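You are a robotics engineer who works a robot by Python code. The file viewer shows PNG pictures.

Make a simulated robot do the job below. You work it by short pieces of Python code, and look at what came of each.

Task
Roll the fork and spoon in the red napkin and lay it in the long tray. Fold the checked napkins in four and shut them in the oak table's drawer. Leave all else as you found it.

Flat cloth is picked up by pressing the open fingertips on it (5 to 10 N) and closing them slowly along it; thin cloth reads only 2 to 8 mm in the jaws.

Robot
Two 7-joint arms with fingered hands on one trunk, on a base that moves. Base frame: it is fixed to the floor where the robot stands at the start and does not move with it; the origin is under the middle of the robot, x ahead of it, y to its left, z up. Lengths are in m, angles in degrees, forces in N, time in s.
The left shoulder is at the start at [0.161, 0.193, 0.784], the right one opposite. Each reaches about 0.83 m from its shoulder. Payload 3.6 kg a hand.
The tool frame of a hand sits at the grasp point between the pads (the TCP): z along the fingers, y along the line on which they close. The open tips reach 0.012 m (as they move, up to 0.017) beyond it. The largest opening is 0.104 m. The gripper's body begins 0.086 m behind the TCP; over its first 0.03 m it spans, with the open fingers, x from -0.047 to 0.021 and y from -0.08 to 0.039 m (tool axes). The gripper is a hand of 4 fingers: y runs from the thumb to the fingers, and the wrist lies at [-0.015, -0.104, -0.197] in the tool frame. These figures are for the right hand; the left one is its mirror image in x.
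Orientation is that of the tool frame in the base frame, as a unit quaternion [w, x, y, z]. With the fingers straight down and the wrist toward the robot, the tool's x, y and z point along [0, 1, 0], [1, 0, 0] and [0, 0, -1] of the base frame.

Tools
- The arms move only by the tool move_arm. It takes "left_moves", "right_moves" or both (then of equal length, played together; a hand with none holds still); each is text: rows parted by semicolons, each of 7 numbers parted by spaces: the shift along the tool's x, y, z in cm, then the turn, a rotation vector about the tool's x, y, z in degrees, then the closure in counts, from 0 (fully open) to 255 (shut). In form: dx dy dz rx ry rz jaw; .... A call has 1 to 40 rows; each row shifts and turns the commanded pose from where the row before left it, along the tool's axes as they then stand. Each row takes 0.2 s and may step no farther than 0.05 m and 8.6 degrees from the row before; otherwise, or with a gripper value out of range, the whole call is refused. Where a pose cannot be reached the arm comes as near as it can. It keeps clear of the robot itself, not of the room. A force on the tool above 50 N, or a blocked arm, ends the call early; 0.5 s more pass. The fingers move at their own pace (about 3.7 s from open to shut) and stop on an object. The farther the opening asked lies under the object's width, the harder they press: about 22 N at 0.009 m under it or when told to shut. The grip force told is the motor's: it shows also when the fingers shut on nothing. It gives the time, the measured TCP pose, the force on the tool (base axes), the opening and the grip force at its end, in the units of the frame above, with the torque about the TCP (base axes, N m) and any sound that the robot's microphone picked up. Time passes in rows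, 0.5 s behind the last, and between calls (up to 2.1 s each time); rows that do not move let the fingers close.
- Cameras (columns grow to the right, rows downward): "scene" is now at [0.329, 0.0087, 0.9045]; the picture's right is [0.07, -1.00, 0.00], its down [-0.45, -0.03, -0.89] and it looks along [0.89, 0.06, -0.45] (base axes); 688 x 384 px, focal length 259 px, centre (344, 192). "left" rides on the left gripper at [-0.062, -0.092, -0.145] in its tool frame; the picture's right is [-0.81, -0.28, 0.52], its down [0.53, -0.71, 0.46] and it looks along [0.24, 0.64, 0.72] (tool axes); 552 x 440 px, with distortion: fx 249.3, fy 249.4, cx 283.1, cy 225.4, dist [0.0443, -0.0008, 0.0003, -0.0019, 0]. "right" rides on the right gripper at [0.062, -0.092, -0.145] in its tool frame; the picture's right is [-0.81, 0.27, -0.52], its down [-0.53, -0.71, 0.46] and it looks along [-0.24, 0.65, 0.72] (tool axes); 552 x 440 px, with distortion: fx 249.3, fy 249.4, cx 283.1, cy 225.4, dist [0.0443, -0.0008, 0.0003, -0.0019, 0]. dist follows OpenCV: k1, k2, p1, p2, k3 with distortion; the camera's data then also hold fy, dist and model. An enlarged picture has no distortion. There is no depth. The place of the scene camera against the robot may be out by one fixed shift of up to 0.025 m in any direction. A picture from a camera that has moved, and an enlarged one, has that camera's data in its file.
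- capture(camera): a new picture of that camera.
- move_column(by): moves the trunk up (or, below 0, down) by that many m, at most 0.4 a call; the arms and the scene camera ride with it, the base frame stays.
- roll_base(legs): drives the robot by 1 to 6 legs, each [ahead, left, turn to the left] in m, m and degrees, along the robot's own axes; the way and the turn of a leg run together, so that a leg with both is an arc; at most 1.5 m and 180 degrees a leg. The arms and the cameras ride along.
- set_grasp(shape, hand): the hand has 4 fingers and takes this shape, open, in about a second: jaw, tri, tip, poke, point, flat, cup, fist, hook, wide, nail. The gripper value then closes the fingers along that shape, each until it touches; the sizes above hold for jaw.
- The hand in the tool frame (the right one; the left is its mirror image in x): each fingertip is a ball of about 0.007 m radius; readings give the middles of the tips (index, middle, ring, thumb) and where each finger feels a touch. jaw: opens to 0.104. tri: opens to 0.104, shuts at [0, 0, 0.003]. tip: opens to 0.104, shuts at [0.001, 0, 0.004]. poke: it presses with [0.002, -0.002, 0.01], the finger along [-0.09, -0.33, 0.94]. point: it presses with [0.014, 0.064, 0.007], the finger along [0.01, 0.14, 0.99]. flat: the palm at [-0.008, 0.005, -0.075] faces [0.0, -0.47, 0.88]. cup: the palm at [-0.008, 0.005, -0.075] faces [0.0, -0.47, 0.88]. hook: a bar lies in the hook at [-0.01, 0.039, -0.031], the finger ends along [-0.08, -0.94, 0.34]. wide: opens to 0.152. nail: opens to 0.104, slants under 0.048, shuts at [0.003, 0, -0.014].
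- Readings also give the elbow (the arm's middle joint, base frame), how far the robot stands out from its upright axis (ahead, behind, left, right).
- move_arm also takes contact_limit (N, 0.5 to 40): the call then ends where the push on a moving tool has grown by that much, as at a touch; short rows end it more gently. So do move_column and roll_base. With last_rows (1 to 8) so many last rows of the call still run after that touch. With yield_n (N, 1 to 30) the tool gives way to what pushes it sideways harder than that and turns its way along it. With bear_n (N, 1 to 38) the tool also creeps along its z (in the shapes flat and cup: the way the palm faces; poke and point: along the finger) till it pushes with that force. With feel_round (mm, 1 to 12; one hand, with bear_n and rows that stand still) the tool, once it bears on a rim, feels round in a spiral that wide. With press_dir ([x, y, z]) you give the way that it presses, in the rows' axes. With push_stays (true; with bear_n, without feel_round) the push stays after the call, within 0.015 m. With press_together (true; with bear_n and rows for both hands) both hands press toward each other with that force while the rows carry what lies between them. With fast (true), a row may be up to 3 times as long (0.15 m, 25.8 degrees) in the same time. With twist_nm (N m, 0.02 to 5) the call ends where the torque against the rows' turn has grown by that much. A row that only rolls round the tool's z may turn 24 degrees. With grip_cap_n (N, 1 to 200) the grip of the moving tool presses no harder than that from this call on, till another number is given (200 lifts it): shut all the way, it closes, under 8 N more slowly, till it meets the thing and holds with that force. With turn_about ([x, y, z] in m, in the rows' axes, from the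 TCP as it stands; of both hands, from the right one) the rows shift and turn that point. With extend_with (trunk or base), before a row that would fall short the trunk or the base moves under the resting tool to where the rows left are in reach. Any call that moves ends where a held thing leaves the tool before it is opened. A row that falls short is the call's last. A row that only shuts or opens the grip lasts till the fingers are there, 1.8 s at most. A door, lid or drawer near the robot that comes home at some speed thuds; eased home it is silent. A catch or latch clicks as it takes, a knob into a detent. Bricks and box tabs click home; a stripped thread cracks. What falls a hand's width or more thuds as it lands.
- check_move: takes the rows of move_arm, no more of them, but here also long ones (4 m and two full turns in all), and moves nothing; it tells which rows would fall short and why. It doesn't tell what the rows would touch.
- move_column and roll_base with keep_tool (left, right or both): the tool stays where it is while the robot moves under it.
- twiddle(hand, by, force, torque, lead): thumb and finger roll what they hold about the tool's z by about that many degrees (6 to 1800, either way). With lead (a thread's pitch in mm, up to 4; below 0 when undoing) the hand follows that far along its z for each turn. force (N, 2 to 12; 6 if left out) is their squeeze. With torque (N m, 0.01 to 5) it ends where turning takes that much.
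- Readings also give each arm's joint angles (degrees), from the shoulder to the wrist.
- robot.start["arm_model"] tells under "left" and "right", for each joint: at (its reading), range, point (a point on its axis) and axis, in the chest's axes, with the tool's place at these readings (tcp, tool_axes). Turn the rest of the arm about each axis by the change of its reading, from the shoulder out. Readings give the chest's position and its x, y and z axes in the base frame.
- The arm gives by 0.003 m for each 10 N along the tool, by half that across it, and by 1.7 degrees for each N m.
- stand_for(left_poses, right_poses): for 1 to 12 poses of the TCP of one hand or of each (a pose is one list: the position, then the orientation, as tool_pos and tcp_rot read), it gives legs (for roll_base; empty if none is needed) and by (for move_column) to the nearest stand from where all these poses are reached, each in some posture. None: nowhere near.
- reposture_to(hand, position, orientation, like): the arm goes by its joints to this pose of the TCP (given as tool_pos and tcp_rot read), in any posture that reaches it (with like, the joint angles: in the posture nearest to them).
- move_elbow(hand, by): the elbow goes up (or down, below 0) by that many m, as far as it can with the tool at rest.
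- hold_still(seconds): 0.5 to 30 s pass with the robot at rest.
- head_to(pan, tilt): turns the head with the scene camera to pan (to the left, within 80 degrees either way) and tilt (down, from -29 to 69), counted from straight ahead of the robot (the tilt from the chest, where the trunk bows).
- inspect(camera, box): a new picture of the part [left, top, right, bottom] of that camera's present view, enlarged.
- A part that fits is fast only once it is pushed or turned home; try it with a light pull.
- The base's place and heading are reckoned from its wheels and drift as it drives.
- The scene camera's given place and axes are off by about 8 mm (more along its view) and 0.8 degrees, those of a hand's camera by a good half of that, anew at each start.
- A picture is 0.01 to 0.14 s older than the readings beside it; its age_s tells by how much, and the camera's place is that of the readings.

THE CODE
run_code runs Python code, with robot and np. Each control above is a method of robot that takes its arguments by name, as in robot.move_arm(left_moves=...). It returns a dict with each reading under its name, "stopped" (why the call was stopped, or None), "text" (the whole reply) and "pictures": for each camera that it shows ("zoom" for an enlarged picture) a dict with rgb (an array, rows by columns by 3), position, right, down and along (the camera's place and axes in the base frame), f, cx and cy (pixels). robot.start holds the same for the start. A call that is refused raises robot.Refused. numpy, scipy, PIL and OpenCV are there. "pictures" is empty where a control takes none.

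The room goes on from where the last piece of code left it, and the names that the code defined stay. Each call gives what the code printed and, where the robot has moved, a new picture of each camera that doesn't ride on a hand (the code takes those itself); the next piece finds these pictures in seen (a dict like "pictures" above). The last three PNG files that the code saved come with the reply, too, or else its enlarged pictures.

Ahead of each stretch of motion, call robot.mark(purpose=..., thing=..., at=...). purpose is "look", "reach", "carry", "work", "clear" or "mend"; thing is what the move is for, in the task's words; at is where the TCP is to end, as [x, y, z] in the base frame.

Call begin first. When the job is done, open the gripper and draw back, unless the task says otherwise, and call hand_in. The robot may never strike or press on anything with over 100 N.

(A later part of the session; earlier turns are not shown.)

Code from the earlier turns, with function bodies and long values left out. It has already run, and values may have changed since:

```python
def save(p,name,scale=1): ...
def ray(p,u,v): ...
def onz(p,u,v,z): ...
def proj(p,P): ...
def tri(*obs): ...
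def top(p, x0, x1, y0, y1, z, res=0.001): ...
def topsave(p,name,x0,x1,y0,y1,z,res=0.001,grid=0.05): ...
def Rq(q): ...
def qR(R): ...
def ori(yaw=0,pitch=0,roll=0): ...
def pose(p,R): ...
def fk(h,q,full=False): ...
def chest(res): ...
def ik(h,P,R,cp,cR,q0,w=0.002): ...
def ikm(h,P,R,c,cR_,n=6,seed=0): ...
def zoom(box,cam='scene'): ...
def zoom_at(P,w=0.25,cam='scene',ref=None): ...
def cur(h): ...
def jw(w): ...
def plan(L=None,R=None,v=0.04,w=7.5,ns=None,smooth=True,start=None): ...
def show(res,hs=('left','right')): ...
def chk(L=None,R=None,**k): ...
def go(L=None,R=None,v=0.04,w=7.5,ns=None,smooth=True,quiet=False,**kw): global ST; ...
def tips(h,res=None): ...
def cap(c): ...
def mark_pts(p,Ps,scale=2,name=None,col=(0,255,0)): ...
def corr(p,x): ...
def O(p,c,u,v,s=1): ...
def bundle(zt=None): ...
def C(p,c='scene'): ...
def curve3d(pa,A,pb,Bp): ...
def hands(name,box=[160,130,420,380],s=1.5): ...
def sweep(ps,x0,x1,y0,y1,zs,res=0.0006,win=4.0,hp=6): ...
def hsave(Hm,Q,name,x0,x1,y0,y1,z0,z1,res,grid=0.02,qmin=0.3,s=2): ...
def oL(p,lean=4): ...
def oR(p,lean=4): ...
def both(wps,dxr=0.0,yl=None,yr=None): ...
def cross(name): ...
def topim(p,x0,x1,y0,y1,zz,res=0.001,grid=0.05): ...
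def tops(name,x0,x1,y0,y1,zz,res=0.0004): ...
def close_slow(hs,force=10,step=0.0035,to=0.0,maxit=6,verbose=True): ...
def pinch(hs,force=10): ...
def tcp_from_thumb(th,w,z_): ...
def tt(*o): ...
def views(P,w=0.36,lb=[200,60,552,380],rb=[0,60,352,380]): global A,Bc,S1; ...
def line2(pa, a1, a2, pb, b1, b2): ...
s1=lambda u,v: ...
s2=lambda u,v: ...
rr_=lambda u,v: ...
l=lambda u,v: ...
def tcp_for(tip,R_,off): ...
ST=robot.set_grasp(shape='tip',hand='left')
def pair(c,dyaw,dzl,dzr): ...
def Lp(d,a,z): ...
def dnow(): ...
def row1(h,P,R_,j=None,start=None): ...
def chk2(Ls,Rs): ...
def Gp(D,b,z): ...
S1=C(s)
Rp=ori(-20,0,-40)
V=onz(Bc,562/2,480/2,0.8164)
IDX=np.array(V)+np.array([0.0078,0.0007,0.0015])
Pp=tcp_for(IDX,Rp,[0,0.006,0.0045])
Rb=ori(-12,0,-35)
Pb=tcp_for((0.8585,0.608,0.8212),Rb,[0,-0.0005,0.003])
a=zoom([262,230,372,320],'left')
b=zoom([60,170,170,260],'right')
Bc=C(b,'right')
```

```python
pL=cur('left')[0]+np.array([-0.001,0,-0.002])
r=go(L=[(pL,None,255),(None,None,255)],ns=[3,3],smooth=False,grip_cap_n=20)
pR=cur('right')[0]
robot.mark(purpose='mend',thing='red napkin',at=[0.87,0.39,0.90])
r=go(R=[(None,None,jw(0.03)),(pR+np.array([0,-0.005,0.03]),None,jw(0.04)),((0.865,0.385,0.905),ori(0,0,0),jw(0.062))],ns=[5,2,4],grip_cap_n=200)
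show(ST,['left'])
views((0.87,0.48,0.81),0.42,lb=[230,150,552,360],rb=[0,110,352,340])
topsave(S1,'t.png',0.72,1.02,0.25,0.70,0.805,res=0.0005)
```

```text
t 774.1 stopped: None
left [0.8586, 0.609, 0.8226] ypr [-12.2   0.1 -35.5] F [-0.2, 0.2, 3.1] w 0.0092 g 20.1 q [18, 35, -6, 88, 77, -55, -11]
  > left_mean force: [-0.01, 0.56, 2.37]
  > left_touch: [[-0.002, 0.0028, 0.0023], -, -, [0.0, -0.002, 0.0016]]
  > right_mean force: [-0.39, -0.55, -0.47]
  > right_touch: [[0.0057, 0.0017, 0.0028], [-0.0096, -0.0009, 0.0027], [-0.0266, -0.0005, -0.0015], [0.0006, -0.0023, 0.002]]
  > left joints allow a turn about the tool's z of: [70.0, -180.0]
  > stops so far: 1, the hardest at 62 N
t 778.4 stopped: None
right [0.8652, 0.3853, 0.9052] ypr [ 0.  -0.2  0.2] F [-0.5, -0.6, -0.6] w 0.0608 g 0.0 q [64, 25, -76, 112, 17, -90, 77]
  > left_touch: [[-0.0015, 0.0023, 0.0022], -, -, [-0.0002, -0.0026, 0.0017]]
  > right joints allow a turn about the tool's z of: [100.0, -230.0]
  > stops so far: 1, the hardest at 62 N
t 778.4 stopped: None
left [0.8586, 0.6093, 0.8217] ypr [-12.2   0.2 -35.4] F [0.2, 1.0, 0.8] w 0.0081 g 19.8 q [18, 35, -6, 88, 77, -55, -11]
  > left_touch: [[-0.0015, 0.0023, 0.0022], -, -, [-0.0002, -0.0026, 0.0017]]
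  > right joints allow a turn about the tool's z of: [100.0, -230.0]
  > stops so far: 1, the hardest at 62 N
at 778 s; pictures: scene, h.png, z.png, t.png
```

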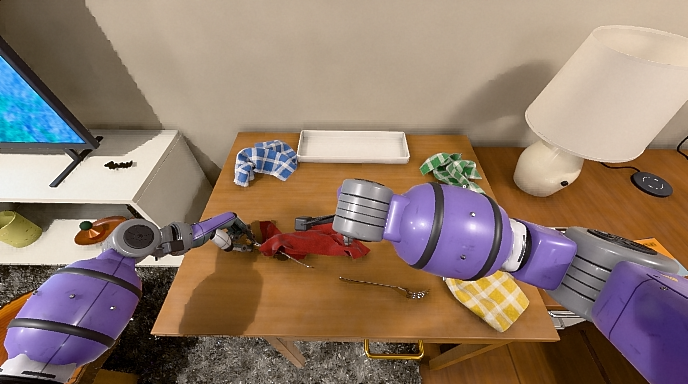

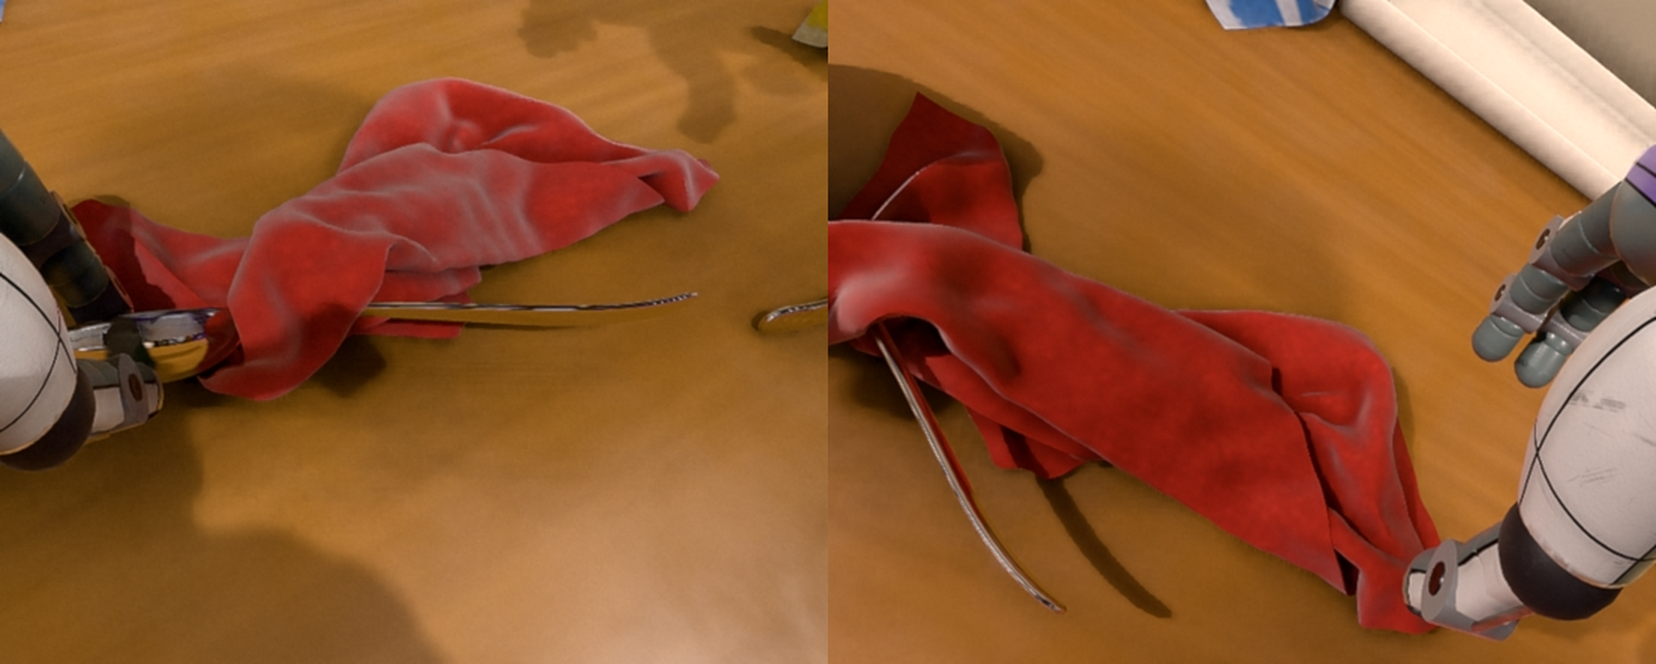

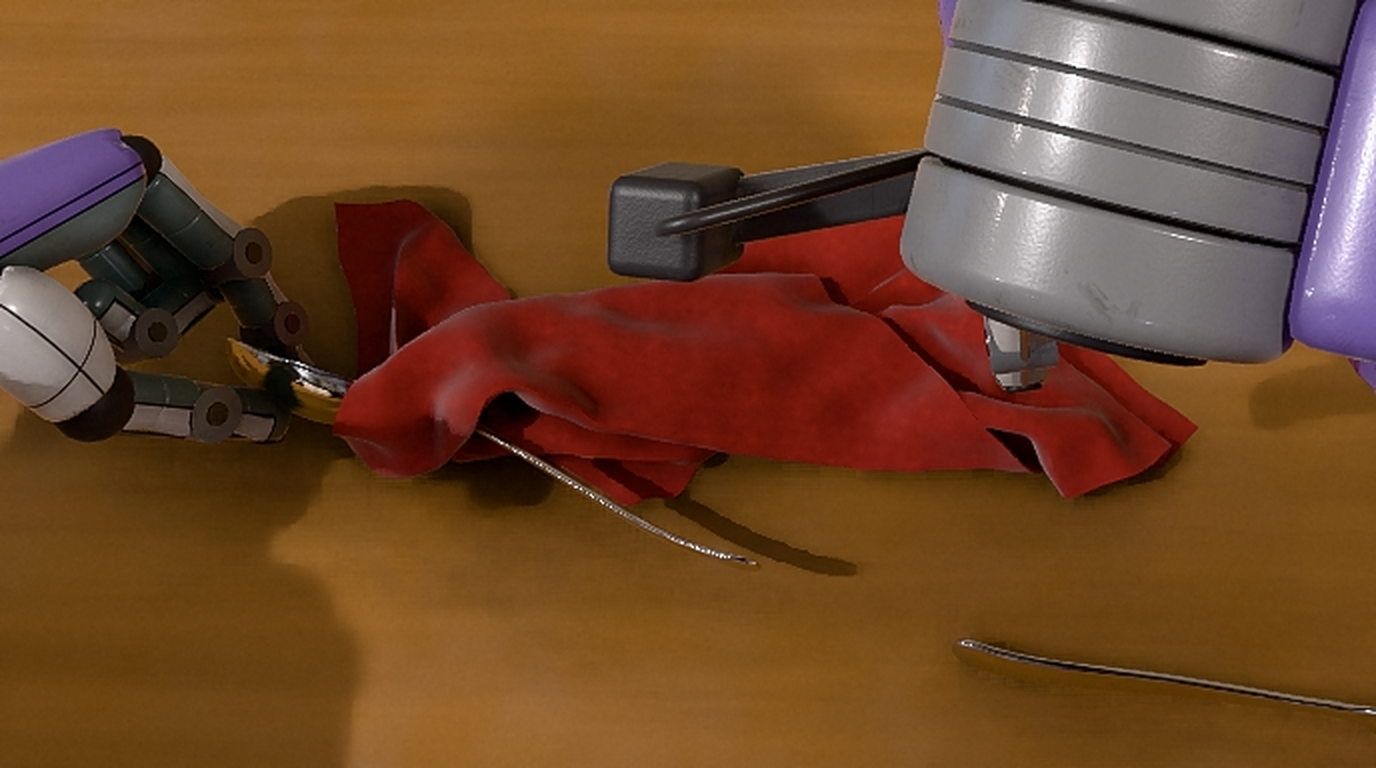

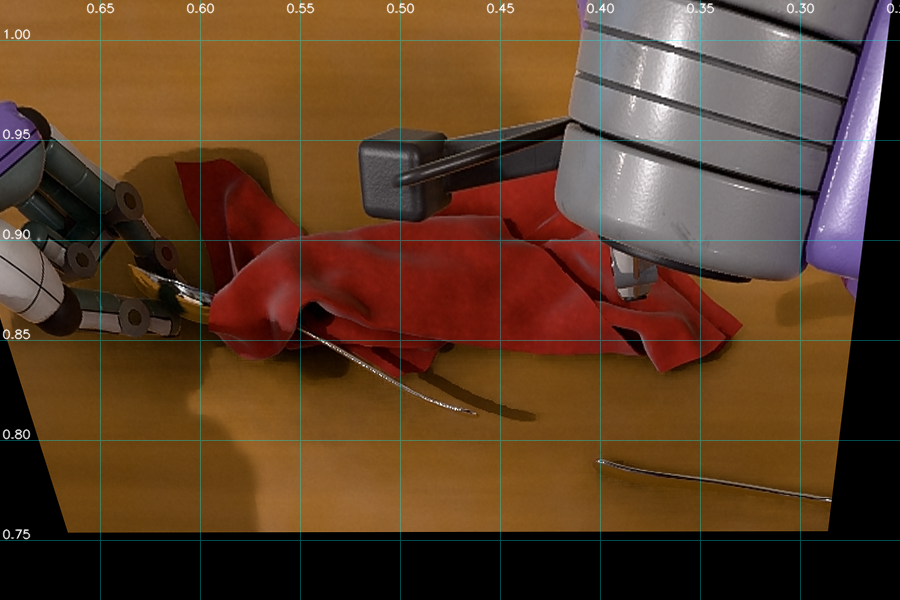

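```python
robot.mark(purpose='mend',thing='red napkin',at=[0.884,0.398,0.813])
r=go(R=[((0.882,0.397,0.85),ori(0,-0.5,0),jw(0.062)),((0.884,0.398,0.8185),ori(0,-0.5,0),jw(0.062))],ns=[2,3],quiet=True)
r=pinch(['right'],6)
pR=cur('right')[0]
r=go(R=[(pR+[0,0,0.010],None),((0.89,0.392,0.845),None)],L=[(None,None),((0.86,0.615,0.84),ori(14,0,-35))],ns=[3,5],contact_limit=10)
views((0.87,0.48,0.81),0.42,lb=[230,150,552,360],rb=[0,110,352,340])
```

```text
t 788.9 stopped: None
right [0.8848, 0.3979, 0.8112] ypr [-0.1 -0.1  0.2] F [-0.7, -2.1, 7.0] w 0.0069 g 21.8 q [59, 20, -79, 93, 9, -75, 78]
  > left_mean force: [0.16, 0.73, 1.55]
  > left_touch: [[-0.0007, 0.0032, 0.0035], -, -, [-0.0008, -0.0025, 0.0027]]
  > right_mean force: [-0.27, -1.51, 6.41]
  > right joints allow a turn about the tool's z of: [100.0, -60.0]
  > stops so far: 1, the hardest at 62 N
[[0.0073, 0.0086, 0.0026], [-0.0112, 0.0104, 0.0032], [-0.0279, 0.006, -0.0001], [0.0012, -0.005, 0.001]]
t 791.1 stopped: None
left [0.8604, 0.6155, 0.839] ypr [ 13.8  -0.3 -34.5] F [0.1, 0.6, -0.1] w 0.0083 g 19.8 q [6, 29, 1, 106, 45, -48, 26]
right [0.89, 0.3916, 0.8414] ypr [-0.2 -0.4  0.1] F [-0.2, -0.5, -0.6] w 0.0038 g 22.6 q [61, 21, -77, 98, 12, -79, 76]
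  > left_touch: [[-0.0006, 0.0031, 0.0017], -, -, [-0.0004, -0.0015, 0.0025]]
  > left joints allow a turn about the tool's z of: [180.0, -220.0]
  > right joints allow a turn about the tool's z of: [120.0, -150.0]
  > stops so far: 1, the hardest at 62 N
at 791 s; pictures: scene, h.png, z.png
```

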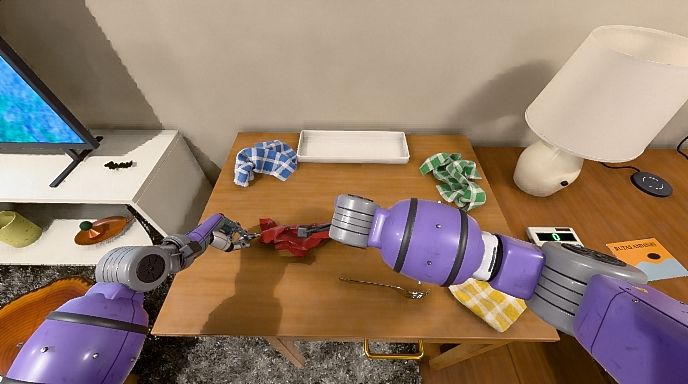

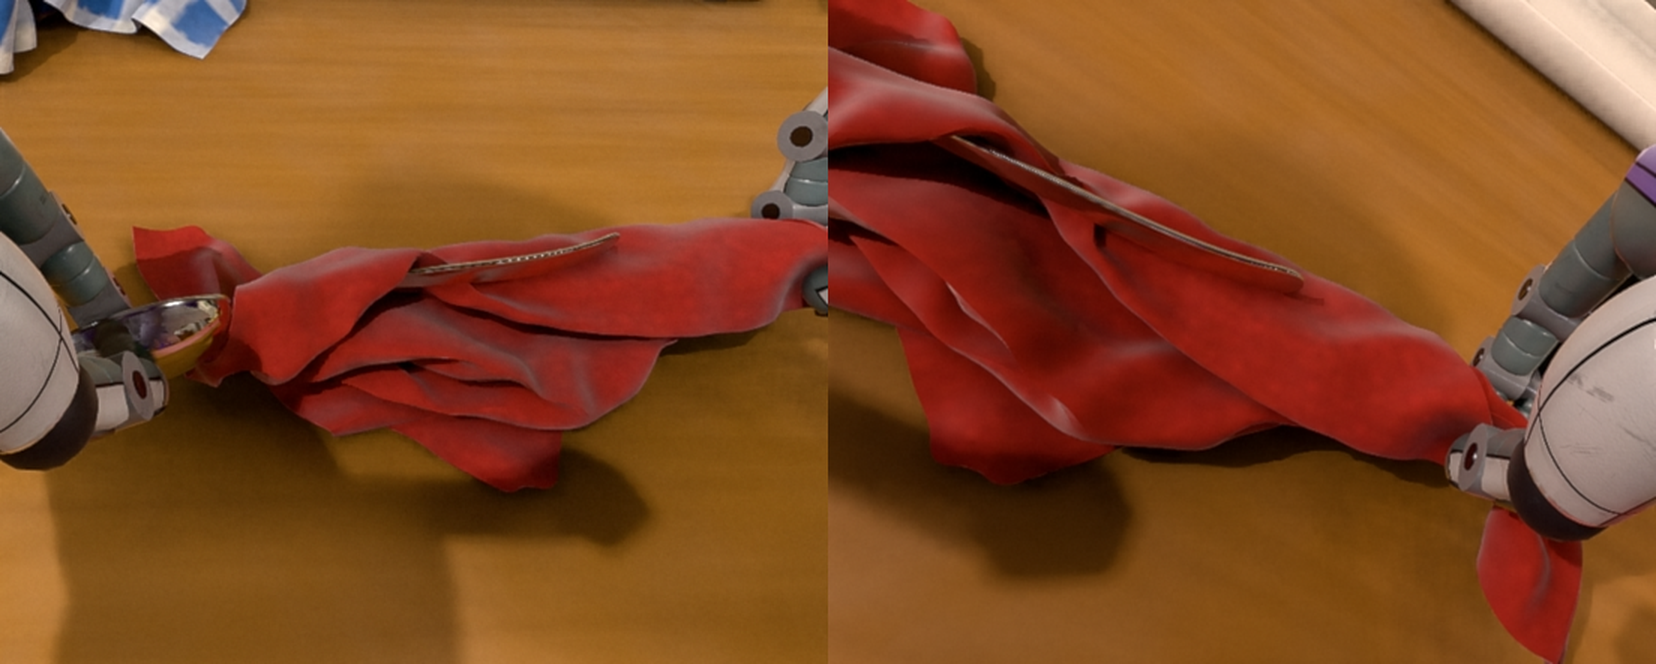

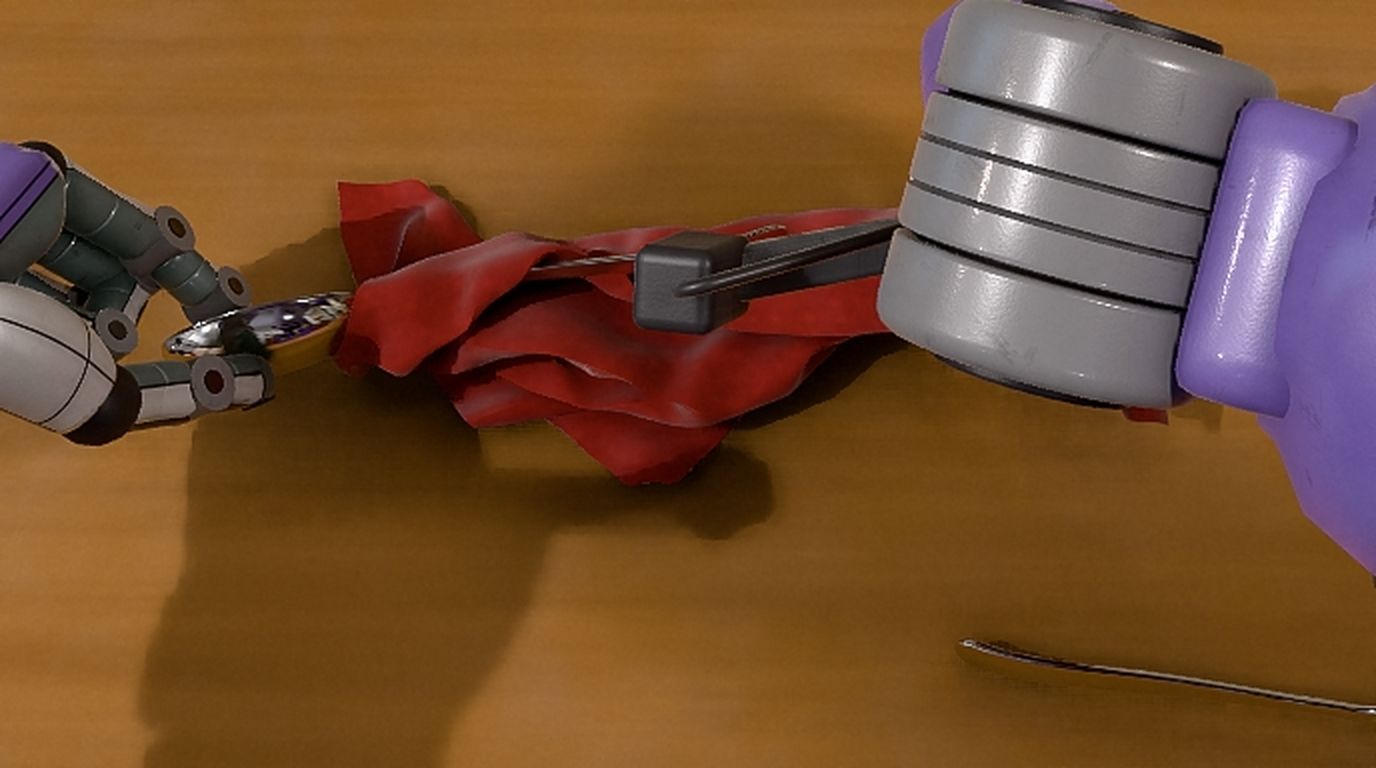

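```python
robot.mark(purpose='mend',thing='spoon',at=[0.854,0.66,0.842])
r=go(L=[((0.854,0.66,0.842),ori(12,0,-35))],R=[((0.895,0.345,0.843),None)],ns=[10],contact_limit=6)
print(dnow())
views((0.87,0.50,0.81),0.46,lb=[230,150,552,360],rb=[0,110,352,340])
```

```text
t 793.7 stopped: stopped in row 10 (left hand): the force on the tool changed by as much as was asked; the commanded pose now lies on the row's line, as far along as the tool got
left [0.8554, 0.6456, 0.841] ypr [ 12.5  -0.  -35.5] F [0.8, -2.7, 0.1] w 0.0083 g 19.8 q [5, 33, 3, 103, 55, -46, 20]
right [0.8925, 0.3596, 0.8434] ypr [ 0.3 -0.4  0.6] F [-0.9, 2.8, -0.5] w 0.0035 g 21.9 q [61, 27, -76, 101, 14, -76, 74]
  > left_touch: [[-0.0011, 0.0032, 0.0021], -, -, [-0.0012, -0.0021, 0.0019]]
  > left joints allow a turn about the tool's z of: [170.0, -160.0]
  > right joints allow a turn about the tool's z of: [130.0, -160.0]
  > stops so far: 1, the hardest at 62 N
  > stopped in row 10 (left hand): the force on the tool changed by as much as was asked; the commanded pose now lies on the row's line, as far along as the tool got
0.2883962725140531
at 794 s; pictures: scene, h.png, z.png
```

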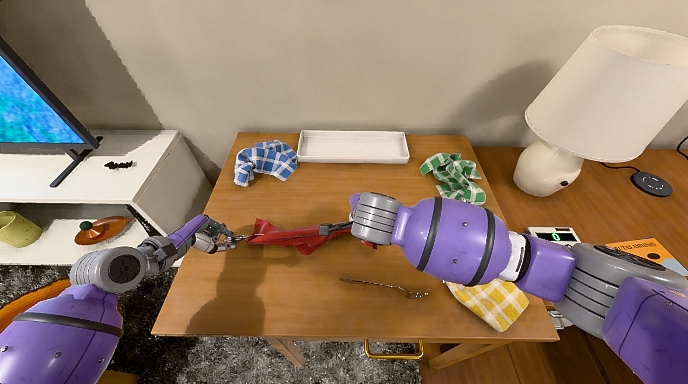

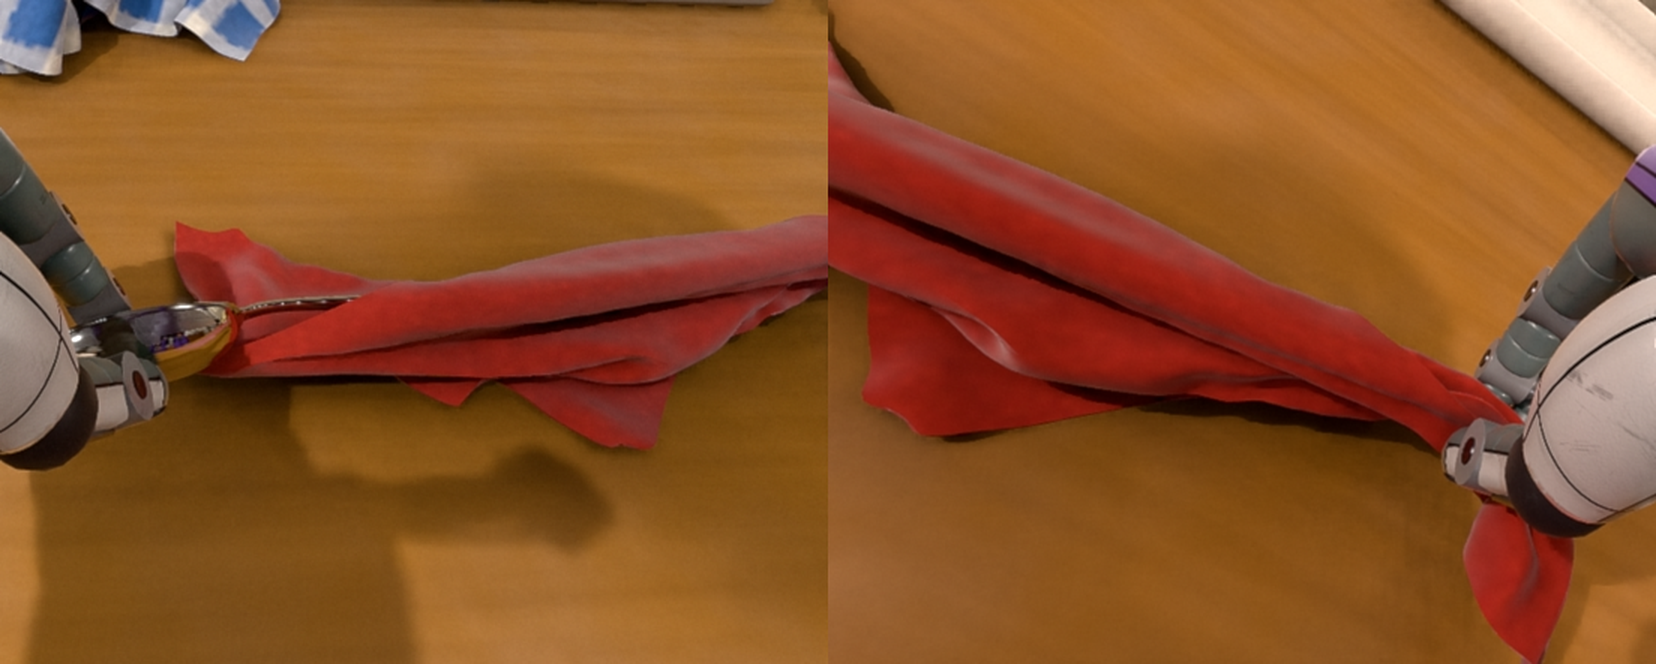

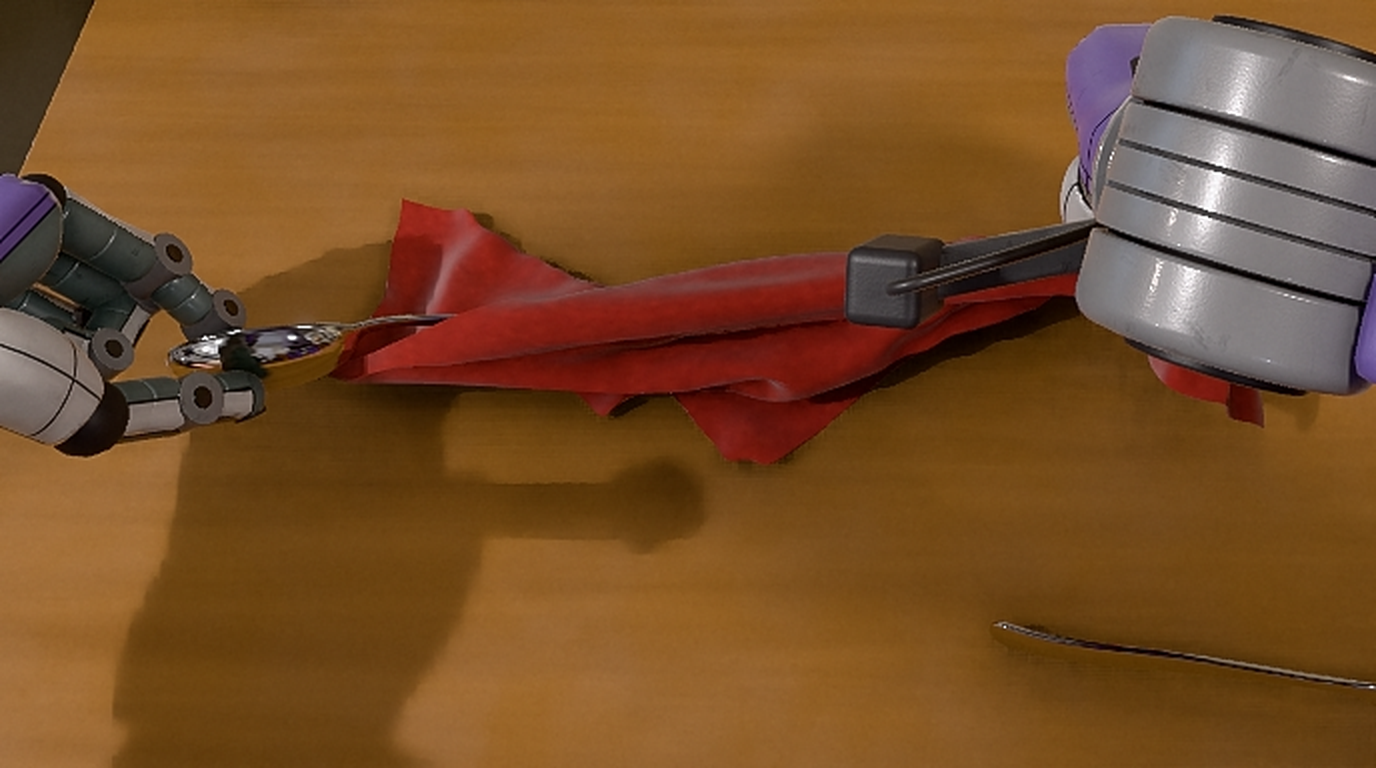

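```python
a=zoom([290,240,362,298],'left'); save(a,'zl.png',2); A=C(a,'left')
s=zoom([225,225,275,253]); save(s,'zs.png',2); S1=C(s)
b=zoom([0,100,130,204],'right'); save(b,'zr.png',2); Bc=C(b,'right')
print(proj(Bc,[0.858,0.615,0.83]))
```

```text
[[-1285.6312  -231.9449]]
at 794 s; pictures: zl.png, zs.png, zr.png
```

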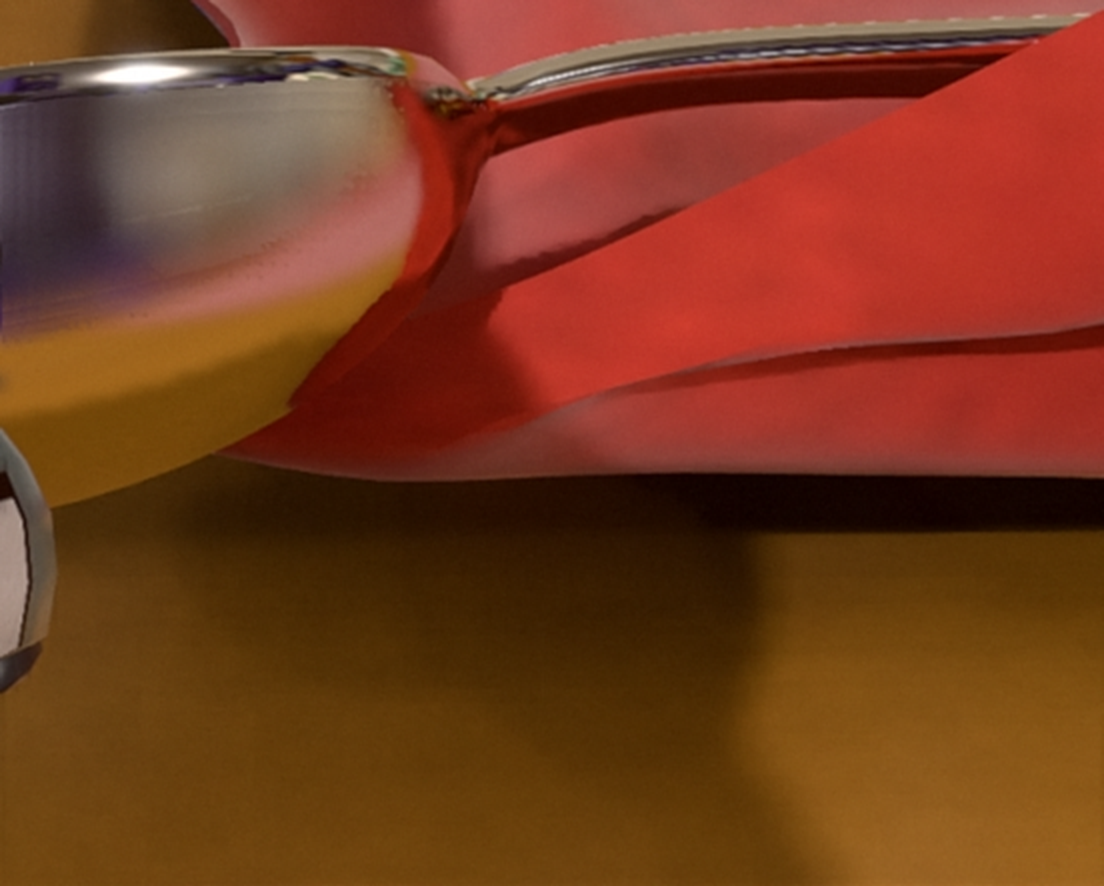

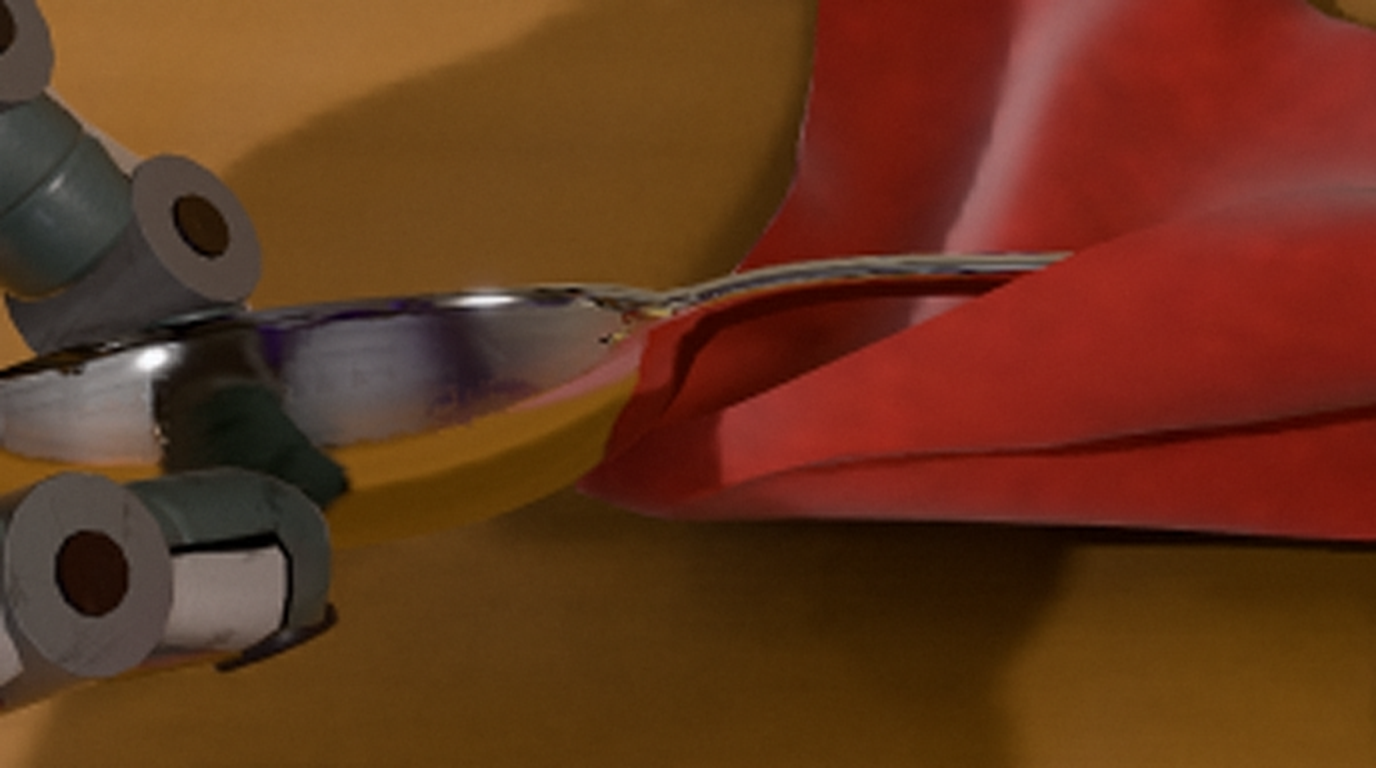

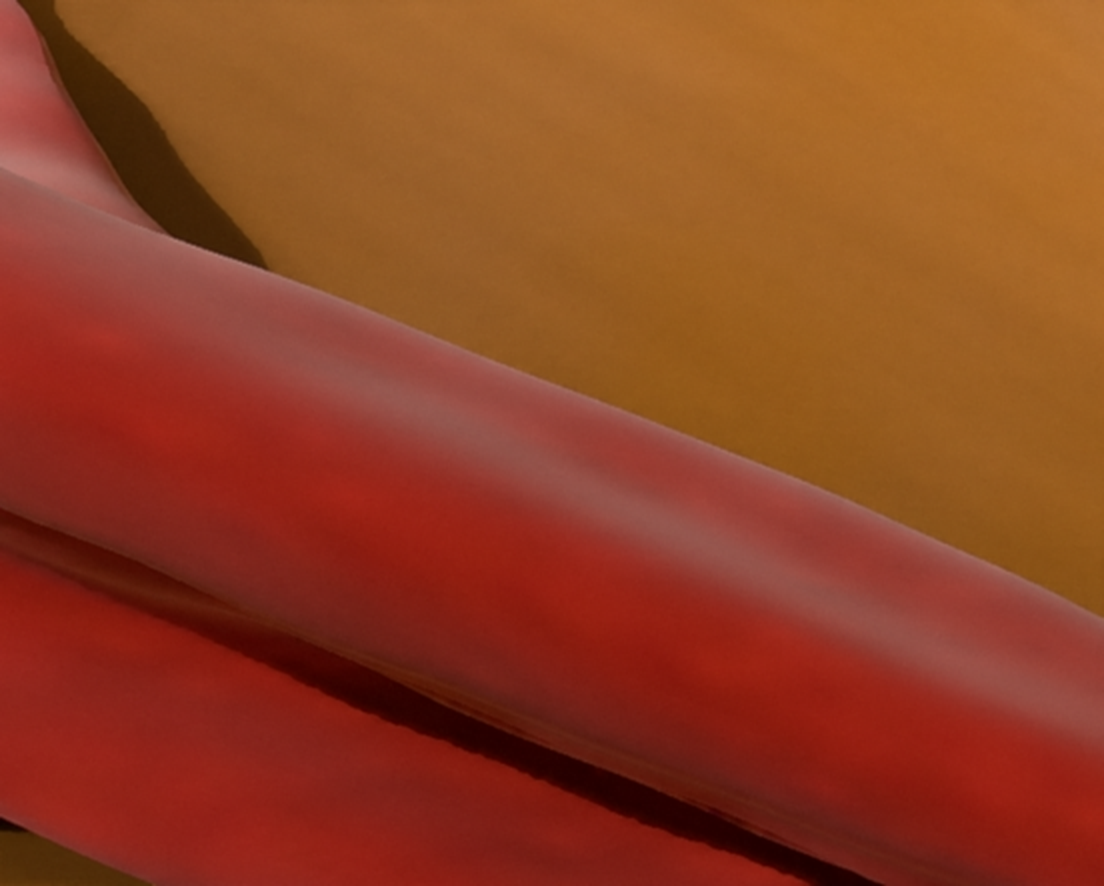

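```python
print('apex',tt((A,210/2,455/2),(S1,578/2,488/2)))
print('neck top',tt((A,480/2,95/2),(S1,668/2,303/2)))
print('hem over handle',tt((A,1090/2,15/2),(S1,1070/2,255/2)))
print(tips('left'))
print(A['position'],S1['position'])
```

```text
apex ([0.8648, 0.6236, 0.8235], [0.0009, 0.0009])
neck top ([0.8713, 0.6114, 0.8447], [0.0005, 0.0005])
hem over handle ([0.8762, 0.5785, 0.8443], [0.0006, 0.0006])
[[0.863  0.6447 0.8399]
 [0.8449 0.6862 0.8838]
 [0.8378 0.7019 0.8795]
 [0.8492 0.6437 0.84  ]]
[0.7542 0.6552 0.9935] [0.5684 0.3928 1.372 ]
at 794 s; pictures: none, as the robot has not moved
```

```python
Rn=ori(10,-45,-35)
L=[((0.857,0.63,0.845),ori(12,-5,-35)),((0.86,0.625,0.885),Rn)]; R=[((0.892,0.378,0.84),None),((0.892,0.385,0.828),None)]
print(chk(L=L,R=R))
```

```text
7 rows; every row is in reach
left fingertips at the last pose, as now bent (base frame): [[0.865, 0.624, 0.881], [0.882, 0.672, 0.917], [0.874, 0.687, 0.917], [0.855, 0.625, 0.89]]
right fingertips at the last pose, as now bent (base frame): [[0.902, 0.388, 0.823], [0.9, 0.374, 0.824], [0.896, 0.356, 0.826], [0.888, 0.386, 0.826]]
{'stopped': None, 'text': 'every row is in reach\nleft fingertips at the last pose, as now bent (base frame): [[0.865, 0.624, 0.881], [0.882, 0.672, 0.917], [0.874, 0.687, 0.917], [0.855, 0.625, 0.89]]\nright fingertips at the last pose, as now bent (base frame): [[0.902, 0.388, 0.823], [0.9, 0.374, 0.824], [0.896, 0.356, 0.826], [0.888, 0.386, 0.826]]', 'every row is in reach': '', 'left fingertips at the last pose, as now bent (base frame)': [[0.865, 0.624, 0.881], [0.882, 0.672, 0.917], [0.874, 0.687, 0.917], [0.855, 0.625, 0.89]], 'right fingertips at the last pose, as now bent (base frame)': [[0.902, 0.388, 0.823], [0.9, 0.374, 0.824], [0.896, 0.356, 0.826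], [0.888, 0.386, 0.826]], 'pictures': {}}
at 794 s; pictures: scene
```

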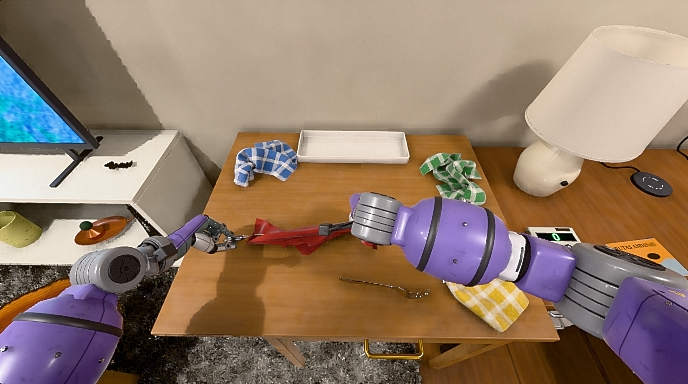

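```python
robot.mark(purpose='mend',thing='spoon',at=[0.86,0.625,0.885])
r=go(L=L,R=R,ns=[3,8],contact_limit=6)
a=zoom([250,200,450,360],'left'); save(a,'zl.png',2); A=C(a,'left')
s=zoom_at((0.87,0.56,0.86),0.25); save(s,'zs.png',2); S1=C(s)
b=zoom([0,20,250,220],'right'); save(b,'zr.png',2); Bc=C(b,'right')
```

```text
t 797.1 stopped: None
left [0.8601, 0.6263, 0.8852] ypr [ 10.  -45.  -34.5] F [0.2, 0.9, -0.6] w 0.0083 g 20.2 q [39, 36, -12, 82, 65, -94, 41]
right [0.8929, 0.3828, 0.8269] ypr [-0.2 -0.4 -0.1] F [-0.5, -0.5, -0.1] w 0.0034 g 22.3 q [60, 22, -77, 96, 12, -76, 75]
  > left_touch: [[-0.001, 0.0035, 0.003], -, -, [0.0003, -0.0019, 0.0022]]
  > left joints allow a turn about the tool's z of: [80.0, -90.0]
  > right joints allow a turn about the tool's z of: [110.0, -60.0]
  > stops so far: 1, the hardest at 62 N
at 798 s; pictures: scene, zl.png, zs.png, zr.png
```

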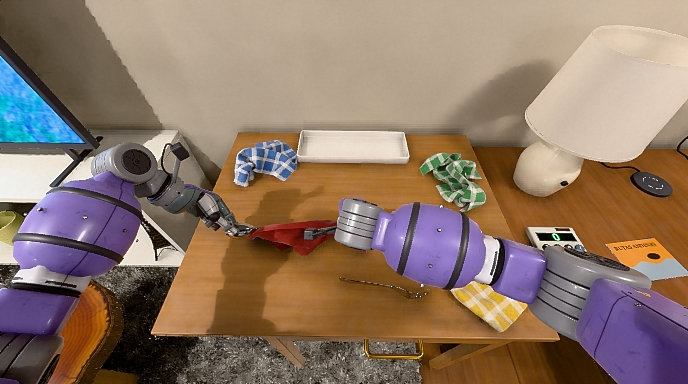

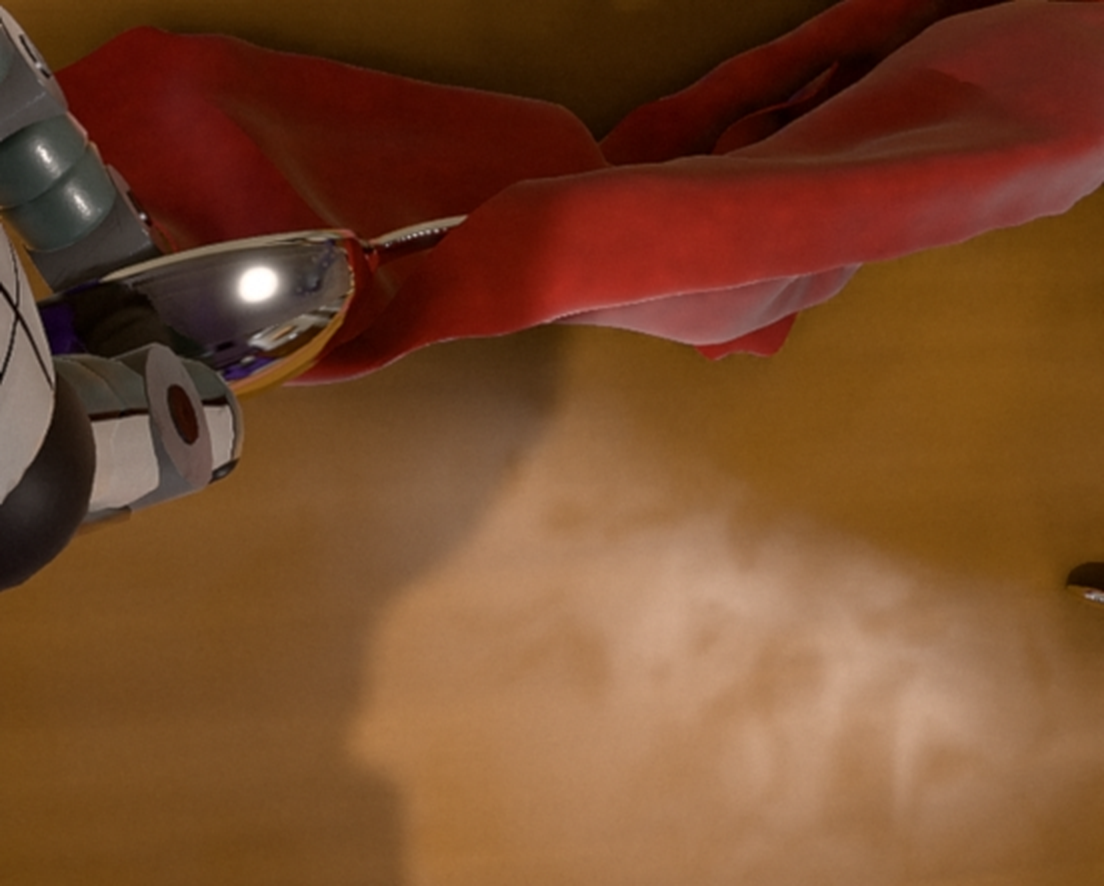

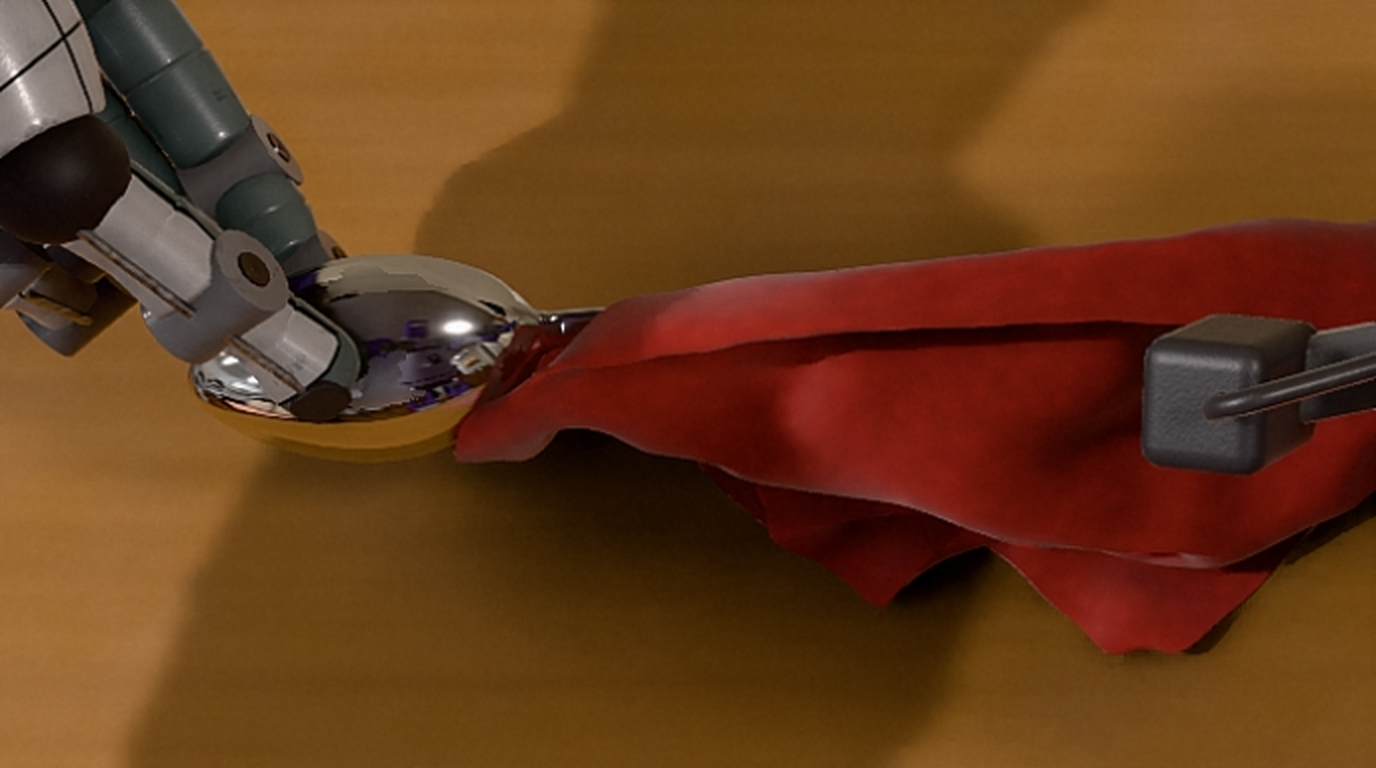

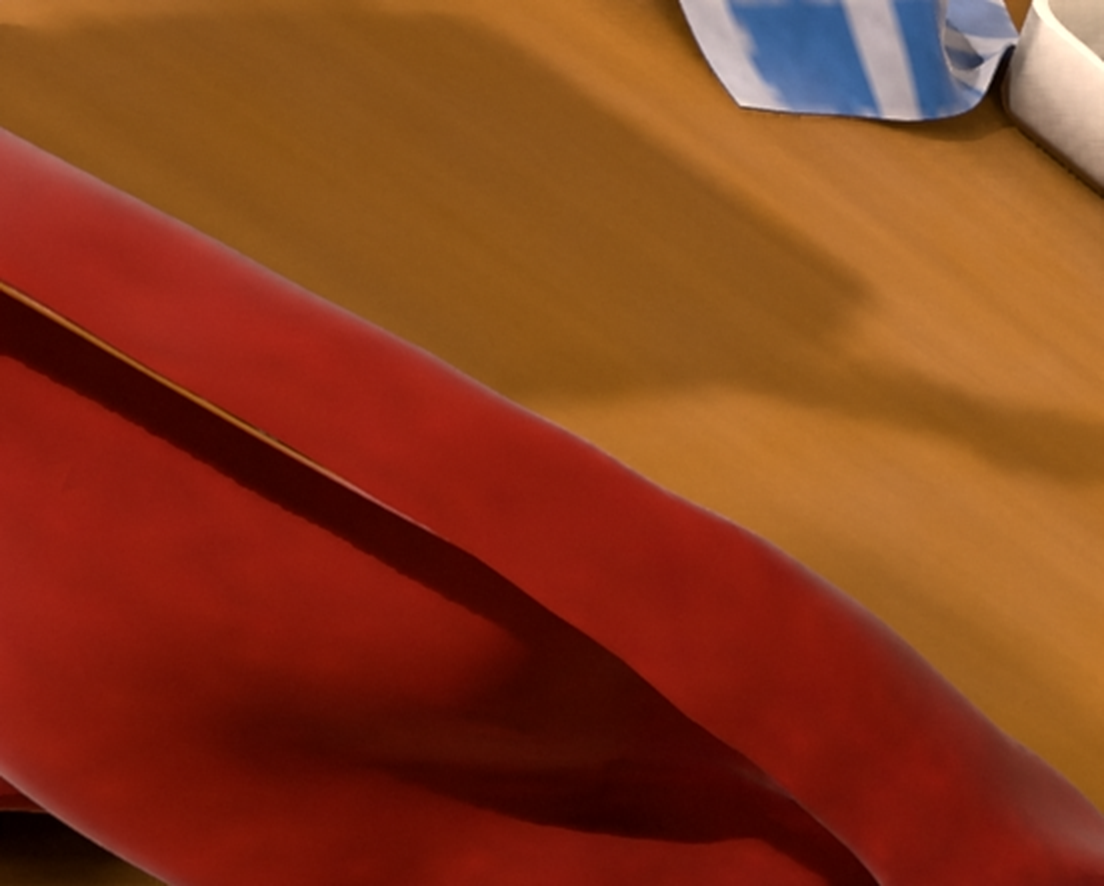

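```python
robot.mark(purpose='mend',thing='spoon',at=[0.856,0.665,0.885])
r=go(L=[((0.856,0.665,0.885),None)],R=[((0.897,0.345,0.83),None)],ns=[10],contact_limit=7)
print(dnow())
a=zoom([250,200,450,360],'left'); save(a,'zl.png',2); A=C(a,'left')
s=zoom_at((0.87,0.58,0.87),0.22); save(s,'zs.png',2); S1=C(s)
```

```text
t 799.8 stopped: stopped in row 9 (left hand): the force on the tool changed by as much as was asked; the commanded pose now lies on the row's line, as far along as the tool got
left [0.8577, 0.6494, 0.8849] ypr [ 10.  -44.9 -34.6] F [0.5, -1.0, -0.8] w 0.0069 g 20.0 q [39, 38, -10, 80, 66, -94, 38]
right [0.8949, 0.3608, 0.8298] ypr [-0.2 -0.3 -0. ] F [-0.5, 1.1, -0.1] w 0.0032 g 21.5 q [59, 25, -76, 98, 12, -75, 74]
  > left_touch: [[-0.002, 0.0034, 0.0021], -, -, [-0.0017, -0.0004, 0.0015]]
  > left joints allow a turn about the tool's z of: [80.0, -90.0]
  > right joints allow a turn about the tool's z of: [120.0, -60.0]
  > stops so far: 1, the hardest at 62 N
  > stopped in row 9 (left hand): the force on the tool changed by as much as was asked; the commanded pose now lies on the row's line, as far along as the tool got
0.2909876286030043
at 800 s; pictures: scene, zl.png, zs.png
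```

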